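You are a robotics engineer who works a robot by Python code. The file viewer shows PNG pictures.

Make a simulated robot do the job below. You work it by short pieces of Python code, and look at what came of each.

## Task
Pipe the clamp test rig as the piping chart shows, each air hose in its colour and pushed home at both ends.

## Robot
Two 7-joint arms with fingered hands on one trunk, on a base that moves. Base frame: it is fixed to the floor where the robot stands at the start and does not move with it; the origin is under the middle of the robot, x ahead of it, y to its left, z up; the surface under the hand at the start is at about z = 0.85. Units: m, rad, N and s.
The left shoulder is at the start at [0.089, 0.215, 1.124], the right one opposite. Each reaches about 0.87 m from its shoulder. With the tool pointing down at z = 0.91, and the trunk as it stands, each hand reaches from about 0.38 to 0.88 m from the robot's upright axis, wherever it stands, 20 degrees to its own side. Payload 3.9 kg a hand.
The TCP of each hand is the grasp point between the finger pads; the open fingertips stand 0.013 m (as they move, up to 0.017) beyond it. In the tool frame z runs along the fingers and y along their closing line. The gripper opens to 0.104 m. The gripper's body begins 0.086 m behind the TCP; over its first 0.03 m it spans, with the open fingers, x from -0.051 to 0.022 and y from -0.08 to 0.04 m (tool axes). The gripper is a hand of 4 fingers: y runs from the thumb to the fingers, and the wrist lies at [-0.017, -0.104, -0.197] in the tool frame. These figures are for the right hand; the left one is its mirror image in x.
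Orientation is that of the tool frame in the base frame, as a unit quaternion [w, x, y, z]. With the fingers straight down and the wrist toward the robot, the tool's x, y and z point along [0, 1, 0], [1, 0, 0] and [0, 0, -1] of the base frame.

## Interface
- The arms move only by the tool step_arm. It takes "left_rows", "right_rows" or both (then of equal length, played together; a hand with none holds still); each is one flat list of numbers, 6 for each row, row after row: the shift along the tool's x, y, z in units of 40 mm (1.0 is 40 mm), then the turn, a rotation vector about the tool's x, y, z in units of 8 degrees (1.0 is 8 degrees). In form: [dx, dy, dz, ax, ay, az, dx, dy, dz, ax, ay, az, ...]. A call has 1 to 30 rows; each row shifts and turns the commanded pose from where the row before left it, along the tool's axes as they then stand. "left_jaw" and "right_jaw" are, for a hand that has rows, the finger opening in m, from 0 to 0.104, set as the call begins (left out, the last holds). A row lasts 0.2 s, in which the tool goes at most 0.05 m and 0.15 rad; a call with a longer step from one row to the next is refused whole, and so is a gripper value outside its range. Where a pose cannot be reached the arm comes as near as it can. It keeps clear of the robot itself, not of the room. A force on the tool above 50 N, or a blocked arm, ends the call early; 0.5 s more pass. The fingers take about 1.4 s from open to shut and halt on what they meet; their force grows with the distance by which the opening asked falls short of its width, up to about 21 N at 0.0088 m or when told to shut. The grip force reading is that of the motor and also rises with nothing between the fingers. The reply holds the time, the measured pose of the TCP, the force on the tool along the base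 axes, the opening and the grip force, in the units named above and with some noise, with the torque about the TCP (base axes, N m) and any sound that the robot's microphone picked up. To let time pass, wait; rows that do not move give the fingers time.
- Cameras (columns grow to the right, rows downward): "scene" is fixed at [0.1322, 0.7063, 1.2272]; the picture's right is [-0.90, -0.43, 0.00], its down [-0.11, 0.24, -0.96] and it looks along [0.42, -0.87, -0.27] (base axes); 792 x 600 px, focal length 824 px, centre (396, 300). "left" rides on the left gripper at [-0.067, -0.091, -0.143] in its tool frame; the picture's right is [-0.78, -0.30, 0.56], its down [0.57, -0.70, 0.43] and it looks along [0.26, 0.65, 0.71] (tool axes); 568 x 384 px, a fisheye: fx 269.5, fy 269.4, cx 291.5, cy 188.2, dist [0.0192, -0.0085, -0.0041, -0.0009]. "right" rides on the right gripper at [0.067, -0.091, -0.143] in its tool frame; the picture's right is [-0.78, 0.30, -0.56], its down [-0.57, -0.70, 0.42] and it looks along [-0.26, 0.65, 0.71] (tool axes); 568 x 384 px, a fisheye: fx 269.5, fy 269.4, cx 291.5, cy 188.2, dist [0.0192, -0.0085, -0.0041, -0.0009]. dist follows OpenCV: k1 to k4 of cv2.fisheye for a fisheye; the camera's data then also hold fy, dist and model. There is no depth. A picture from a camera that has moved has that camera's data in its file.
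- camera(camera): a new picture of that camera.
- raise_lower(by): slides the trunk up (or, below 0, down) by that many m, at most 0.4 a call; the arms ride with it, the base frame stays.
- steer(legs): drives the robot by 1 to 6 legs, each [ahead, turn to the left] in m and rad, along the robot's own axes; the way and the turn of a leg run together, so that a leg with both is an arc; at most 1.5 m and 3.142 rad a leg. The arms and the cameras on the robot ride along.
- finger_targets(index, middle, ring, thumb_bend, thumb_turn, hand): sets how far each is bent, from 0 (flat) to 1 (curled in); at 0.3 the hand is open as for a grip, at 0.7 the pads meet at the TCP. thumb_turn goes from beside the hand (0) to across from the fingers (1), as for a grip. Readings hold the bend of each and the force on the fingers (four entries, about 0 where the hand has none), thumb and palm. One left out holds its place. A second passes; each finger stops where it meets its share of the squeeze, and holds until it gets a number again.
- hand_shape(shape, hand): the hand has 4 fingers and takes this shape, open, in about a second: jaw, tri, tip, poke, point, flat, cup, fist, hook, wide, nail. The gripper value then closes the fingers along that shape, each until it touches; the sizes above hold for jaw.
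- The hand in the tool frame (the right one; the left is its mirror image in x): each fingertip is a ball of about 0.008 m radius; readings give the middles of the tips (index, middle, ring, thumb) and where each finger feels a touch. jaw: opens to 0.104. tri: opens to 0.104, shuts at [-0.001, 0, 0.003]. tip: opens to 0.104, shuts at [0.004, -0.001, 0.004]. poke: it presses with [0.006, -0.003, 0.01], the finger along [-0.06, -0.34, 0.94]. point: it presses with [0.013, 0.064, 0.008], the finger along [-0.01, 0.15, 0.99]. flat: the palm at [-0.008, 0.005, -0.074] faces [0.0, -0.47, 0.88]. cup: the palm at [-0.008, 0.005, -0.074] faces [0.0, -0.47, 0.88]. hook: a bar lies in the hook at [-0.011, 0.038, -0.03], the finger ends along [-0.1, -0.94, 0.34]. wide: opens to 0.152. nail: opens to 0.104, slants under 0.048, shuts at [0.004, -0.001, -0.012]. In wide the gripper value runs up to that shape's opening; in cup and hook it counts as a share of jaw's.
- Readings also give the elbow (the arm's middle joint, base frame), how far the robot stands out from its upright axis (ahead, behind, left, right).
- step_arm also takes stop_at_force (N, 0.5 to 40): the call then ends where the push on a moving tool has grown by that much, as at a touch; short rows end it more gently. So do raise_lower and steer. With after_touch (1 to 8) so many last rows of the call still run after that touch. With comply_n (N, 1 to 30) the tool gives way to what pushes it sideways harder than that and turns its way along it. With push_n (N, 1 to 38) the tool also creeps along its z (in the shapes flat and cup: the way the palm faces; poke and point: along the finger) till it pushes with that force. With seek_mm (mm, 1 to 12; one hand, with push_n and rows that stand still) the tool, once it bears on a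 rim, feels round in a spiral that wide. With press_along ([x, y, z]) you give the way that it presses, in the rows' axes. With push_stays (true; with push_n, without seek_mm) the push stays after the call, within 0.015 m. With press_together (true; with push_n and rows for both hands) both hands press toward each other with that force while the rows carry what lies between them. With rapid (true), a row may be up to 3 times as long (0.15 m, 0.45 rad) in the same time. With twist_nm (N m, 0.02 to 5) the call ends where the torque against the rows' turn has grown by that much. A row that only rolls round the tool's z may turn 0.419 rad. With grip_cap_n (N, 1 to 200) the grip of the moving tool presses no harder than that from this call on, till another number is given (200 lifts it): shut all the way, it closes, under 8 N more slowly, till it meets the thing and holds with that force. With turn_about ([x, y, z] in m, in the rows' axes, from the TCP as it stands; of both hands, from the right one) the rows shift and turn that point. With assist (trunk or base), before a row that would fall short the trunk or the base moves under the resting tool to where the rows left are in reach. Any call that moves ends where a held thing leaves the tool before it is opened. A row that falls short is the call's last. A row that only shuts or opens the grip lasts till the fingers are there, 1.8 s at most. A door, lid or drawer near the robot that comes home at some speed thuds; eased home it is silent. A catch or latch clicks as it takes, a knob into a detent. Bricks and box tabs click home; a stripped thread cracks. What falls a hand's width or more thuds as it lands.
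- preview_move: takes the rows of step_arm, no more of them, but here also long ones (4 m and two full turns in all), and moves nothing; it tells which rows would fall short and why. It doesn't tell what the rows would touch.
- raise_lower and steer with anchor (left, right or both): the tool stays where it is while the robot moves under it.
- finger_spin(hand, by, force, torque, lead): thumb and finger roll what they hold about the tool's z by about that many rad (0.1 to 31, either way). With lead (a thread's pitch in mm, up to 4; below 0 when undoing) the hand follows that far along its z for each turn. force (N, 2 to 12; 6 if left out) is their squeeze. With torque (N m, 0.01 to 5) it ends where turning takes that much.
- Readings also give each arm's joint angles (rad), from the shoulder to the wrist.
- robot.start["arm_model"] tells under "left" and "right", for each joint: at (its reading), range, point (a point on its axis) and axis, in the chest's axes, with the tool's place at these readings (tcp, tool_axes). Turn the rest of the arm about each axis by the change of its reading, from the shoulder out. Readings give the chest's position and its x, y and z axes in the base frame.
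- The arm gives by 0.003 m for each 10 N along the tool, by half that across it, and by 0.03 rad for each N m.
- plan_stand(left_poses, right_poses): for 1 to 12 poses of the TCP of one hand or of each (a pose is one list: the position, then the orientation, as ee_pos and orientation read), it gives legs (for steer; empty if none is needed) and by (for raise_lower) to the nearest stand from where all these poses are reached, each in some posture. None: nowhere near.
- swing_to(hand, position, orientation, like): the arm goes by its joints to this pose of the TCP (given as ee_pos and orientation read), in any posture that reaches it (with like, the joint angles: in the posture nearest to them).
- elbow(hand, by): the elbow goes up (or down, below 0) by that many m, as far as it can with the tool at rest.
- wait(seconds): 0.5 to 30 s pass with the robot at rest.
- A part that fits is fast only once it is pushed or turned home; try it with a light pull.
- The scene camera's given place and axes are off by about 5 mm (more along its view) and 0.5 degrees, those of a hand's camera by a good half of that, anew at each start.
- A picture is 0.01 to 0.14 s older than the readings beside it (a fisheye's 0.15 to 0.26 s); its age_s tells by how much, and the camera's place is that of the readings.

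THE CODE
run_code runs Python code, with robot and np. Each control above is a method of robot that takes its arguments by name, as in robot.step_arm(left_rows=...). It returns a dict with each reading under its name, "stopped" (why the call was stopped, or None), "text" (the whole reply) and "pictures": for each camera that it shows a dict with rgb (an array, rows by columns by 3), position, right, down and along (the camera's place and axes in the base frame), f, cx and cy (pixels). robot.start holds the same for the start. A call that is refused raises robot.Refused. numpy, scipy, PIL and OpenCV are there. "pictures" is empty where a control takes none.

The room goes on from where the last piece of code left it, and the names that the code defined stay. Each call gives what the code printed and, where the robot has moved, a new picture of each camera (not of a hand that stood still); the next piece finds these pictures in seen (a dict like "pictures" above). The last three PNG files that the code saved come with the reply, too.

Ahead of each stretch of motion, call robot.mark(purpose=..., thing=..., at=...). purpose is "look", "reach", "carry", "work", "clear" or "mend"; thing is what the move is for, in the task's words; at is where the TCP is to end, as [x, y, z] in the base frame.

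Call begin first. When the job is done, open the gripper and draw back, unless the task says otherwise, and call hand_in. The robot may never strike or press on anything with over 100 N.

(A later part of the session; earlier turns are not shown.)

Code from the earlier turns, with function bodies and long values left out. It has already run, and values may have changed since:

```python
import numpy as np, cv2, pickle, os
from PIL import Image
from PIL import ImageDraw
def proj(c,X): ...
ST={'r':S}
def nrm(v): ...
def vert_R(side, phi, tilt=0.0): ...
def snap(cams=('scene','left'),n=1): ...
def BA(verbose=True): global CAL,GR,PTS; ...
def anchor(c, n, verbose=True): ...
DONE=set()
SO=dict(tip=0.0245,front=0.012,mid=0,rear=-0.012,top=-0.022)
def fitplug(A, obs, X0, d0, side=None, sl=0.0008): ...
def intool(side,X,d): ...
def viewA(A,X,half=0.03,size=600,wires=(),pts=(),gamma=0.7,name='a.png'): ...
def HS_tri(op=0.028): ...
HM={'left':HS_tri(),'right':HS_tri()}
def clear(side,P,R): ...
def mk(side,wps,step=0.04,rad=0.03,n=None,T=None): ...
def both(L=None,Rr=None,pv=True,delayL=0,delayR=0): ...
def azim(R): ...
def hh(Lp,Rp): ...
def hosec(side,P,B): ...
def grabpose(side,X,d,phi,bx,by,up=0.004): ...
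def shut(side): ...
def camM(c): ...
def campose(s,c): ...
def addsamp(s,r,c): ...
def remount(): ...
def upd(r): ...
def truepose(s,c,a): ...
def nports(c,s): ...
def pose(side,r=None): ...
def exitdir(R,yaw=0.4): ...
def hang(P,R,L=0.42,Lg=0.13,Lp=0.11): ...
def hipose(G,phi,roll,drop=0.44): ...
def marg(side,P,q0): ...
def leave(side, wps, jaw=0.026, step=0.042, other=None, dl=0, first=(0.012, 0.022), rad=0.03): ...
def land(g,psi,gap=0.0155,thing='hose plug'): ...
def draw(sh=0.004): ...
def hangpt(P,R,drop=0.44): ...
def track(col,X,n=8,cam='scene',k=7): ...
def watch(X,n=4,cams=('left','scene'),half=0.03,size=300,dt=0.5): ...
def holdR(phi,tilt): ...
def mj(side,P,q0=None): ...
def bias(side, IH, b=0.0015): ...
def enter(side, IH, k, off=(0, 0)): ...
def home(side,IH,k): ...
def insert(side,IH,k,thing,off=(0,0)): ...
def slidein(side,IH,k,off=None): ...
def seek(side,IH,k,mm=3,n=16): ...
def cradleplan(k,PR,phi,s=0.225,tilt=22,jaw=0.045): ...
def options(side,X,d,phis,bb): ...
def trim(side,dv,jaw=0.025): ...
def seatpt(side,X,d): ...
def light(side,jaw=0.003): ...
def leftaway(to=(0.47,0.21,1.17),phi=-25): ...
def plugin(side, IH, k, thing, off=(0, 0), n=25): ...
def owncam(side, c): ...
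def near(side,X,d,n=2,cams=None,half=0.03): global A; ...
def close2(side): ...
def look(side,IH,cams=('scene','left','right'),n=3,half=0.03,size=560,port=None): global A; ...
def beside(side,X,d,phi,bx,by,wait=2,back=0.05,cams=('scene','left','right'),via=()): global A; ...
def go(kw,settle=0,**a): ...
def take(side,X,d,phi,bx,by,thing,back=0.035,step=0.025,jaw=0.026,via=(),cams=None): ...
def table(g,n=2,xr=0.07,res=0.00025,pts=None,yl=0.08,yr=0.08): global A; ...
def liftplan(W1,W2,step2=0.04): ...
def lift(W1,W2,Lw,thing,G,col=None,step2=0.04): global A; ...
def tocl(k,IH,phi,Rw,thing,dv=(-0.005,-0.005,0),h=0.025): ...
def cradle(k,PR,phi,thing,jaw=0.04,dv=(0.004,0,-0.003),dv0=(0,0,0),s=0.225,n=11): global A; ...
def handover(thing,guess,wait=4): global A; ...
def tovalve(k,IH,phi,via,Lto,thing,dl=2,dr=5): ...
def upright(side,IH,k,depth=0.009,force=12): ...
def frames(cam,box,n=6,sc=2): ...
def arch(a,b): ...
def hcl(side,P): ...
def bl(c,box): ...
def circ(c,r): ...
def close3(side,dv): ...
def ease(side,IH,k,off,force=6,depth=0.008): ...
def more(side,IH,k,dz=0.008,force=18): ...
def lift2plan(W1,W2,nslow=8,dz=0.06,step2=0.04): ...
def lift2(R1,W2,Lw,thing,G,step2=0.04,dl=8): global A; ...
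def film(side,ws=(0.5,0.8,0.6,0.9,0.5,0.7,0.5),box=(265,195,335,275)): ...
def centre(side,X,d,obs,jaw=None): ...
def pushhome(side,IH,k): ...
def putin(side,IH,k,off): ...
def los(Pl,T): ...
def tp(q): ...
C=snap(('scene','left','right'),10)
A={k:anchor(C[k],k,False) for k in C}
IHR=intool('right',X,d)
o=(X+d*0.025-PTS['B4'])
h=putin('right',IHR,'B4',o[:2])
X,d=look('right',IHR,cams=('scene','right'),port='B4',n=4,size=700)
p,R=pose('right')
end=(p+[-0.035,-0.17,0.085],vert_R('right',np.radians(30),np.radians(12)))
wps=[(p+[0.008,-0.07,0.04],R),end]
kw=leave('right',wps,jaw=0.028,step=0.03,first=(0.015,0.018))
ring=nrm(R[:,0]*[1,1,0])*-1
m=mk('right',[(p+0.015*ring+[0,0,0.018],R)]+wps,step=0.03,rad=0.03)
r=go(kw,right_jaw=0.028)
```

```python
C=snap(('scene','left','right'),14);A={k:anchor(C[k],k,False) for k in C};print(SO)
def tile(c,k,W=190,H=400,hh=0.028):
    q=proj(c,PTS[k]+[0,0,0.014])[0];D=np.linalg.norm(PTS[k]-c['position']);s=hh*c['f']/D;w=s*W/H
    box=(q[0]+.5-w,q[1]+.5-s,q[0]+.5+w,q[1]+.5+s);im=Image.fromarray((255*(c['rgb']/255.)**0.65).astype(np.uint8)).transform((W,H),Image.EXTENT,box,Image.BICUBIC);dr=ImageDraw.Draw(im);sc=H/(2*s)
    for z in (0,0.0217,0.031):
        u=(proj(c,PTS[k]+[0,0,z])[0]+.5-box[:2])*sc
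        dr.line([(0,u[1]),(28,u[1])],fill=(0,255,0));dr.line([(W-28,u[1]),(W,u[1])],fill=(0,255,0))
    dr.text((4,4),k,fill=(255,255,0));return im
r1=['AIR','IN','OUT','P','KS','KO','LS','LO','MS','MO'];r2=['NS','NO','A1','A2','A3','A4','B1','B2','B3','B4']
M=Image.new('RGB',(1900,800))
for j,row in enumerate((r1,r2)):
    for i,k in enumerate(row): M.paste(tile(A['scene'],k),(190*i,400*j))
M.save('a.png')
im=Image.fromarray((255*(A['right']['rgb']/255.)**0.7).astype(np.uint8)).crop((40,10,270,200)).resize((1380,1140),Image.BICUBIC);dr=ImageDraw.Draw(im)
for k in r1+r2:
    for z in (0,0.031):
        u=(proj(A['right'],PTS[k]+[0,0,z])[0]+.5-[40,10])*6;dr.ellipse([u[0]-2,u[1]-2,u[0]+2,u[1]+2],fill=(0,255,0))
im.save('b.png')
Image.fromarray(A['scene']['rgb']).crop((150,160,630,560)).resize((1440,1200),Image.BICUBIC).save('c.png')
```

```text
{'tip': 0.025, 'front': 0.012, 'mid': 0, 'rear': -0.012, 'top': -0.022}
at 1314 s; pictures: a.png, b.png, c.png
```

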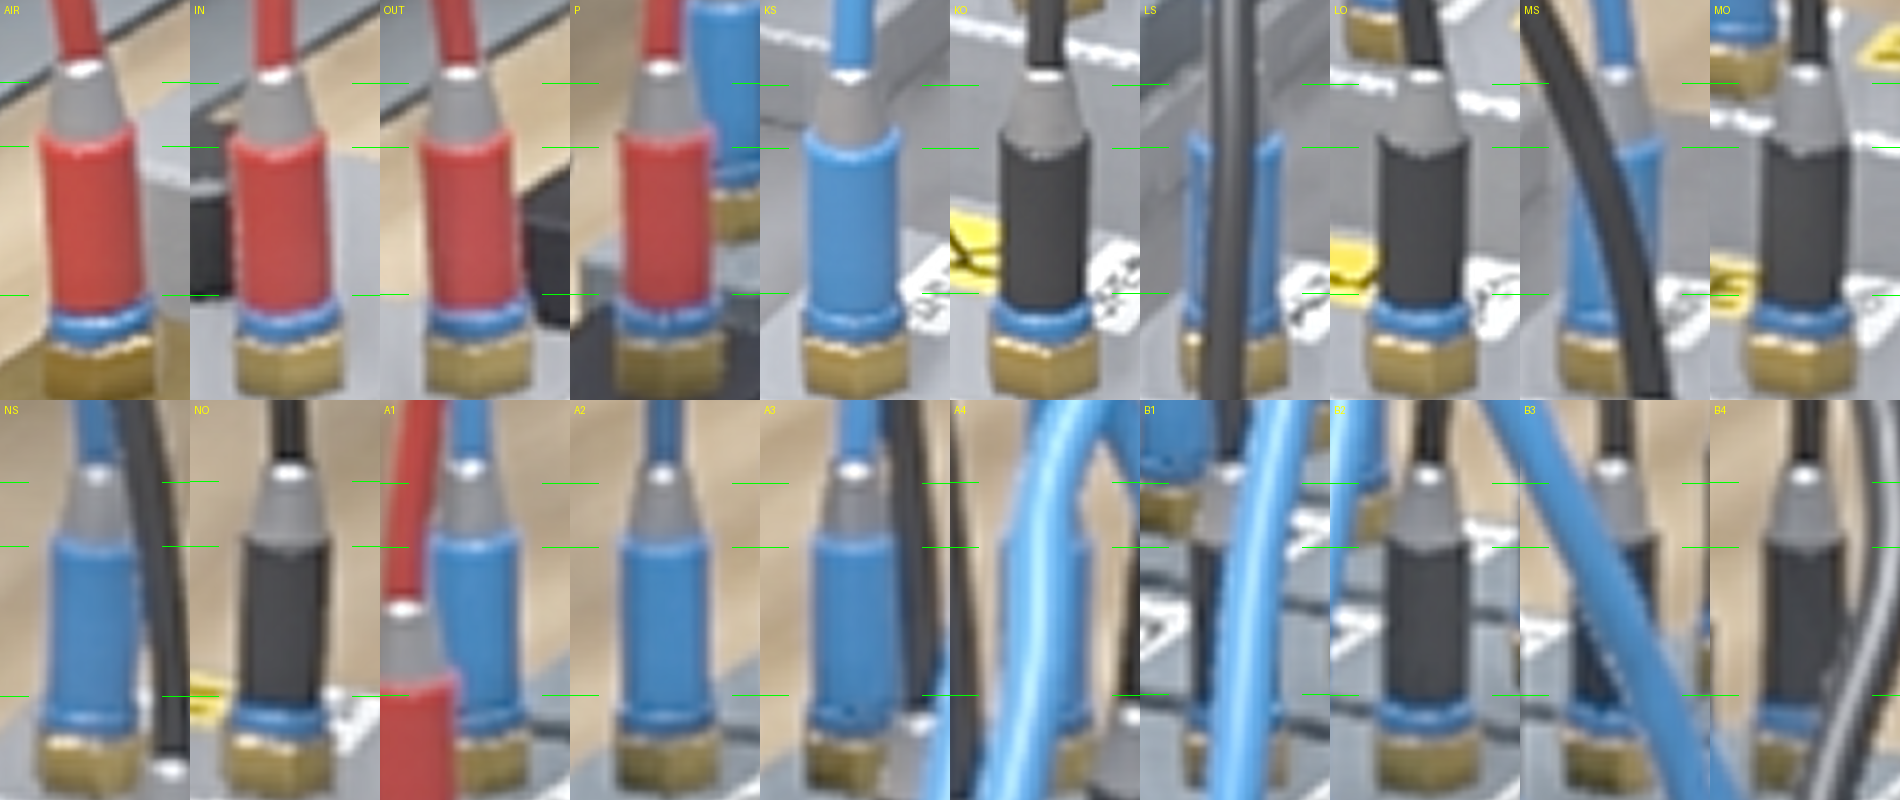

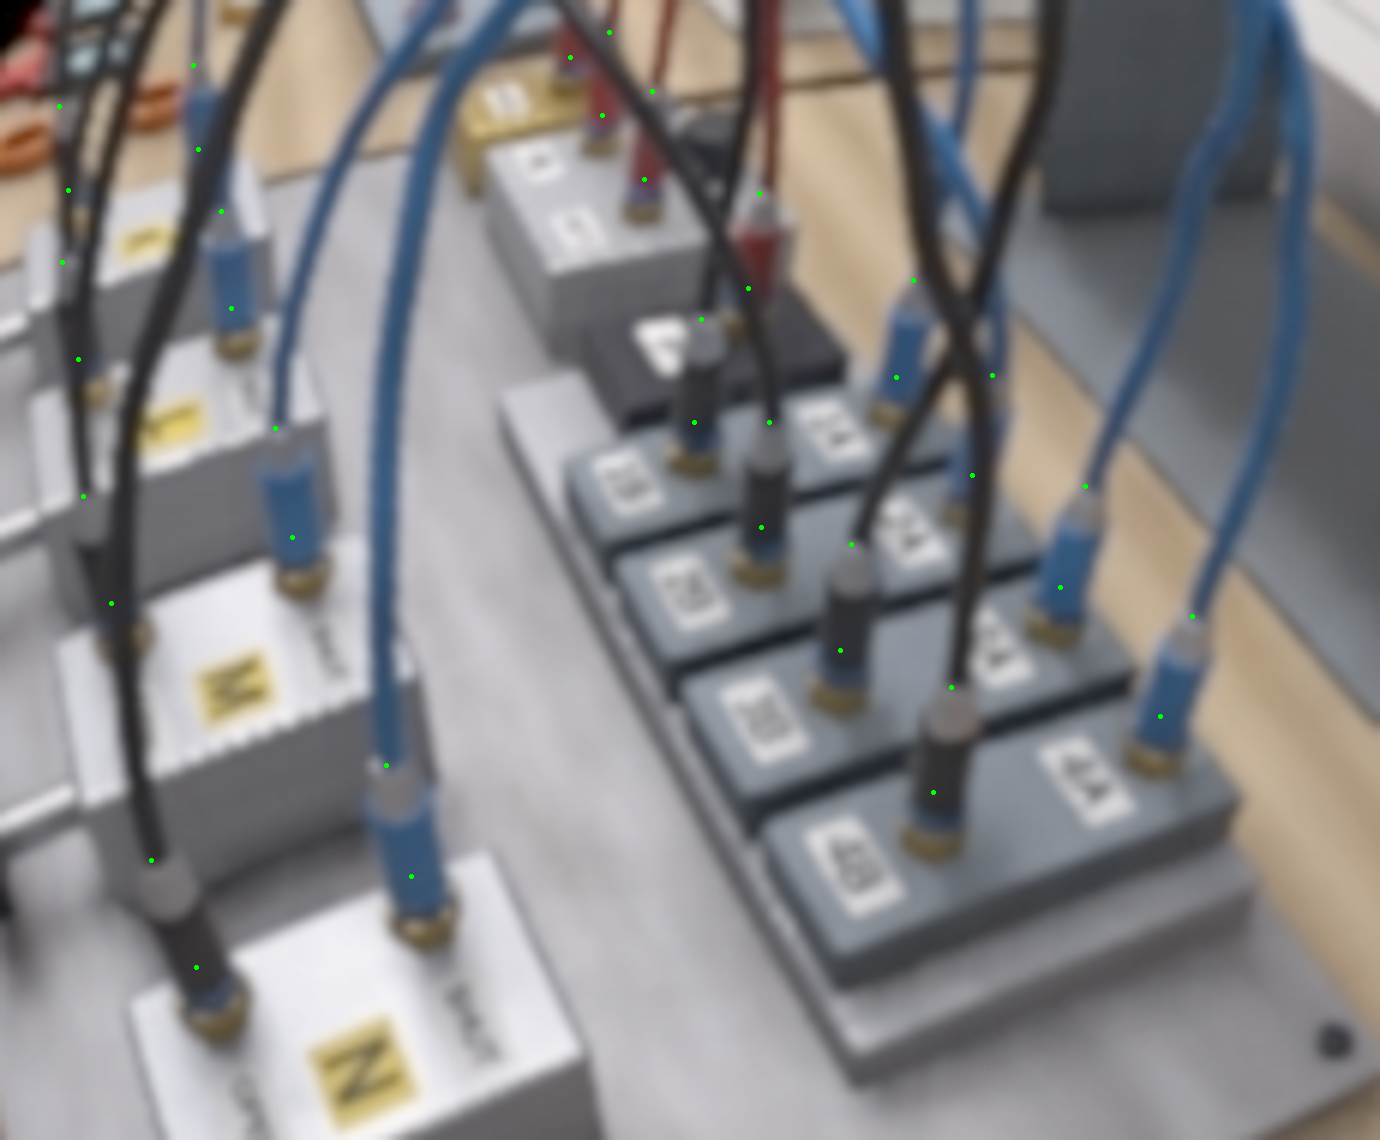

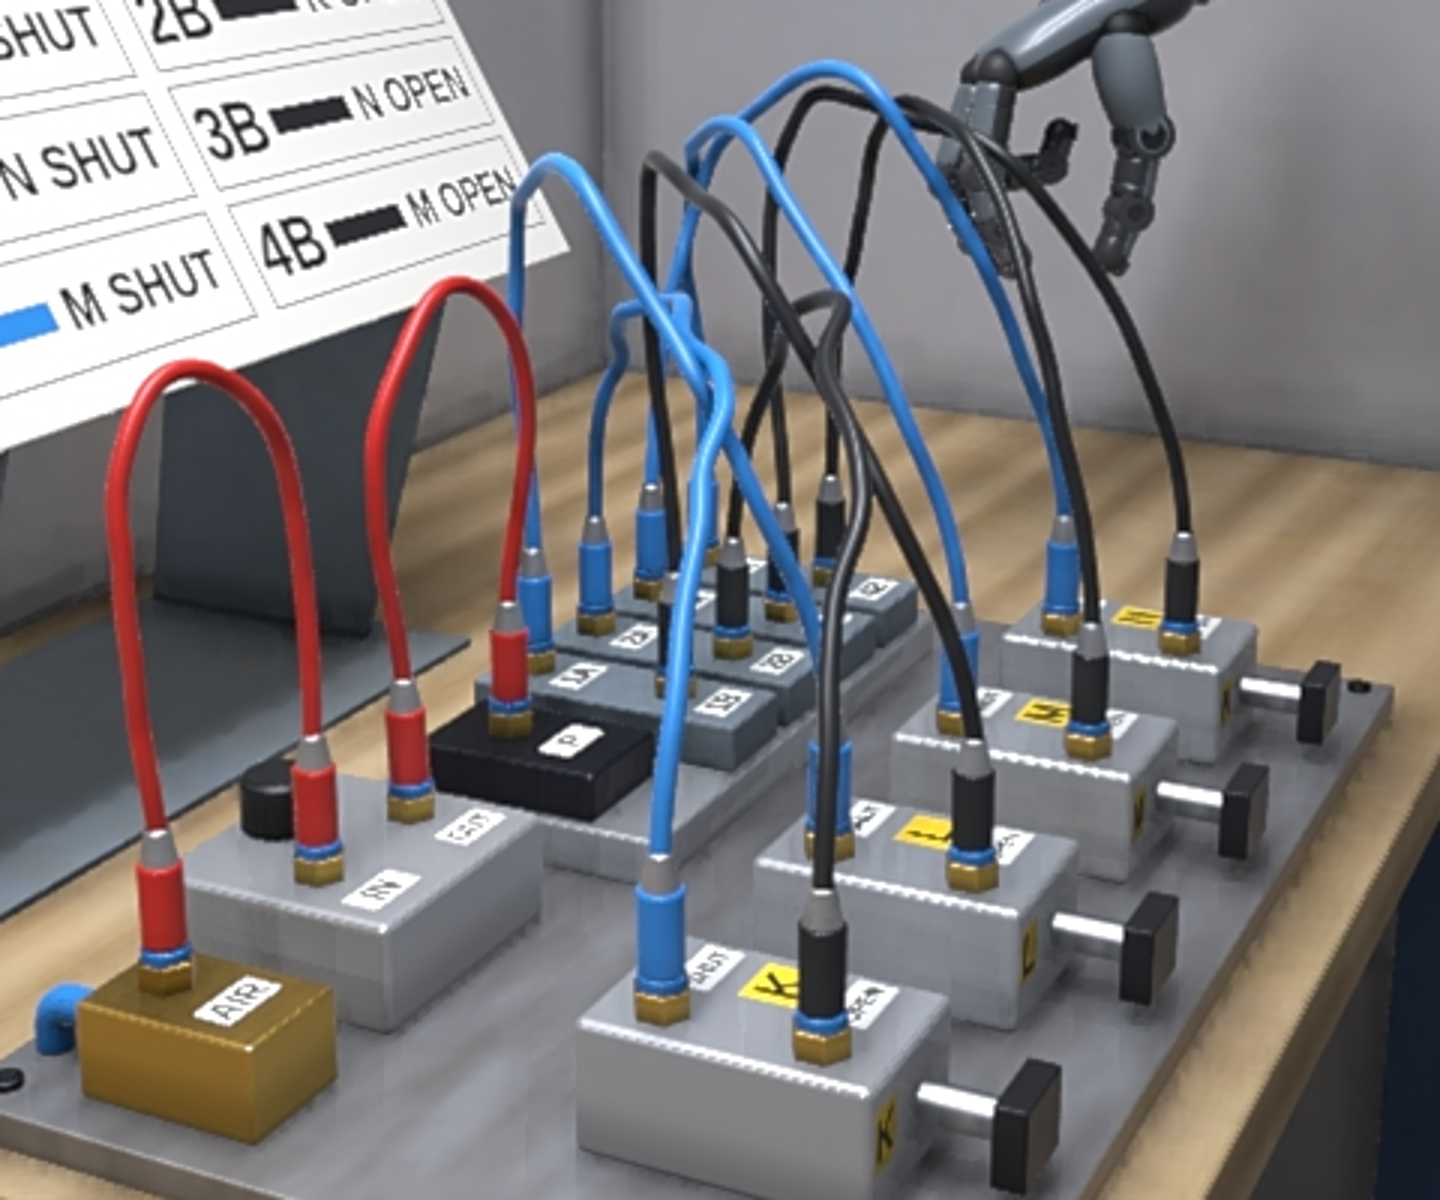

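```python
pl,Rl=pose('left');pr,Rr=pose('right')
EL=(pl+[0.01,0.0,0.05],Rl);ER=(pr+[-0.03,-0.01,0.06],Rr);print(mj('left',EL),mj('right',ER))
HM['left']=HS_tri(0.08);HM['right']=HS_tri(0.08)
kw=both(mk('left',[EL],n=4),mk('right',[ER],n=4));assert ST['ok']
robot.mark(purpose='clear',thing='clamp test rig',at=[float(v) for v in ER[0]])
r=go(kw,left_jaw=0.08,right_jaw=0.08);print(r['stopped'],r.get('heard'),r['left_opening'],r['right_opening'])
```

```text
(0.16, 6) (0.78, 6)
rows 4 hand-hand (0.345, 0, 0, 22)
  left {} q [ 0.6   0.41 -0.51  2.34  0.54 -1.85  0.99] elbow [0.15 0.3  1.2 ]
  right {} q [ 0.21  0.89 -0.08  1.68  1.3  -1.23 -0.27] elbow [ 0.03 -0.44  1.23]
left t 1315.5  [0.3616 0.0198 1.2706] F [0.5, 0.7, 0.7] ff [0.0, 0.0, 0.0, 0.1, 0.0] 
right t 1315.5  [ 0.4417 -0.3509  1.0684] F [0.4, 0.7, 0.1] ff [0.0, 0.0, 0.0, 0.0, 0.1] 
None None 0.0783 0.0812
at 1316 s; pictures: scene, right, left
```

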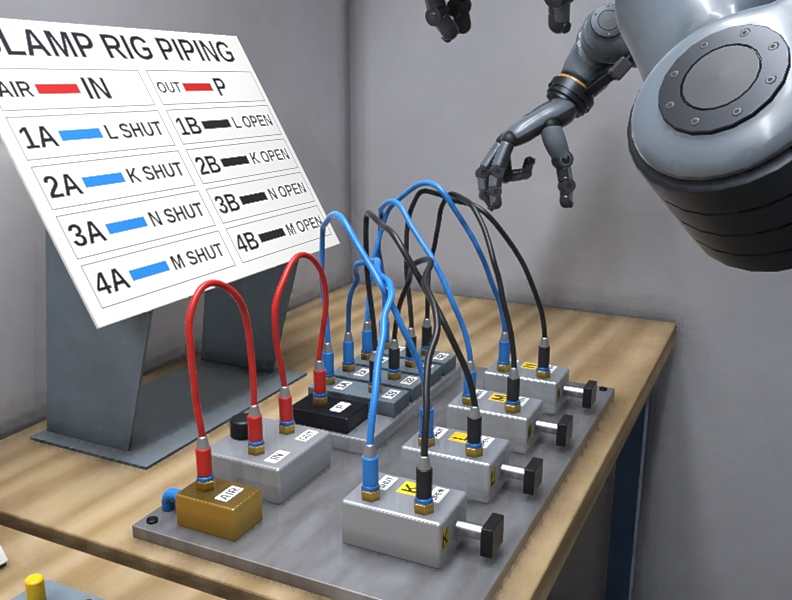

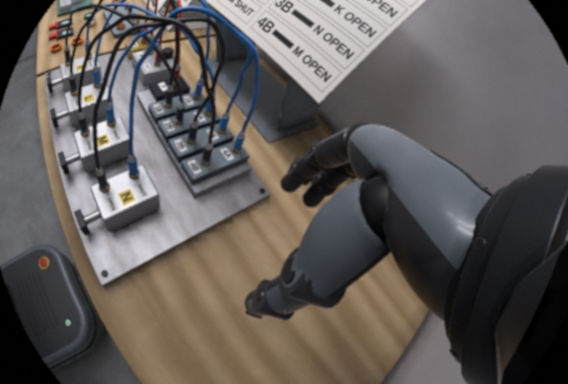

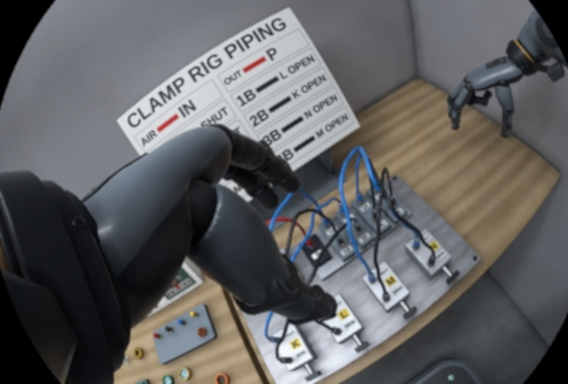

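Request:
hand_in()

```text
Handed in.
```

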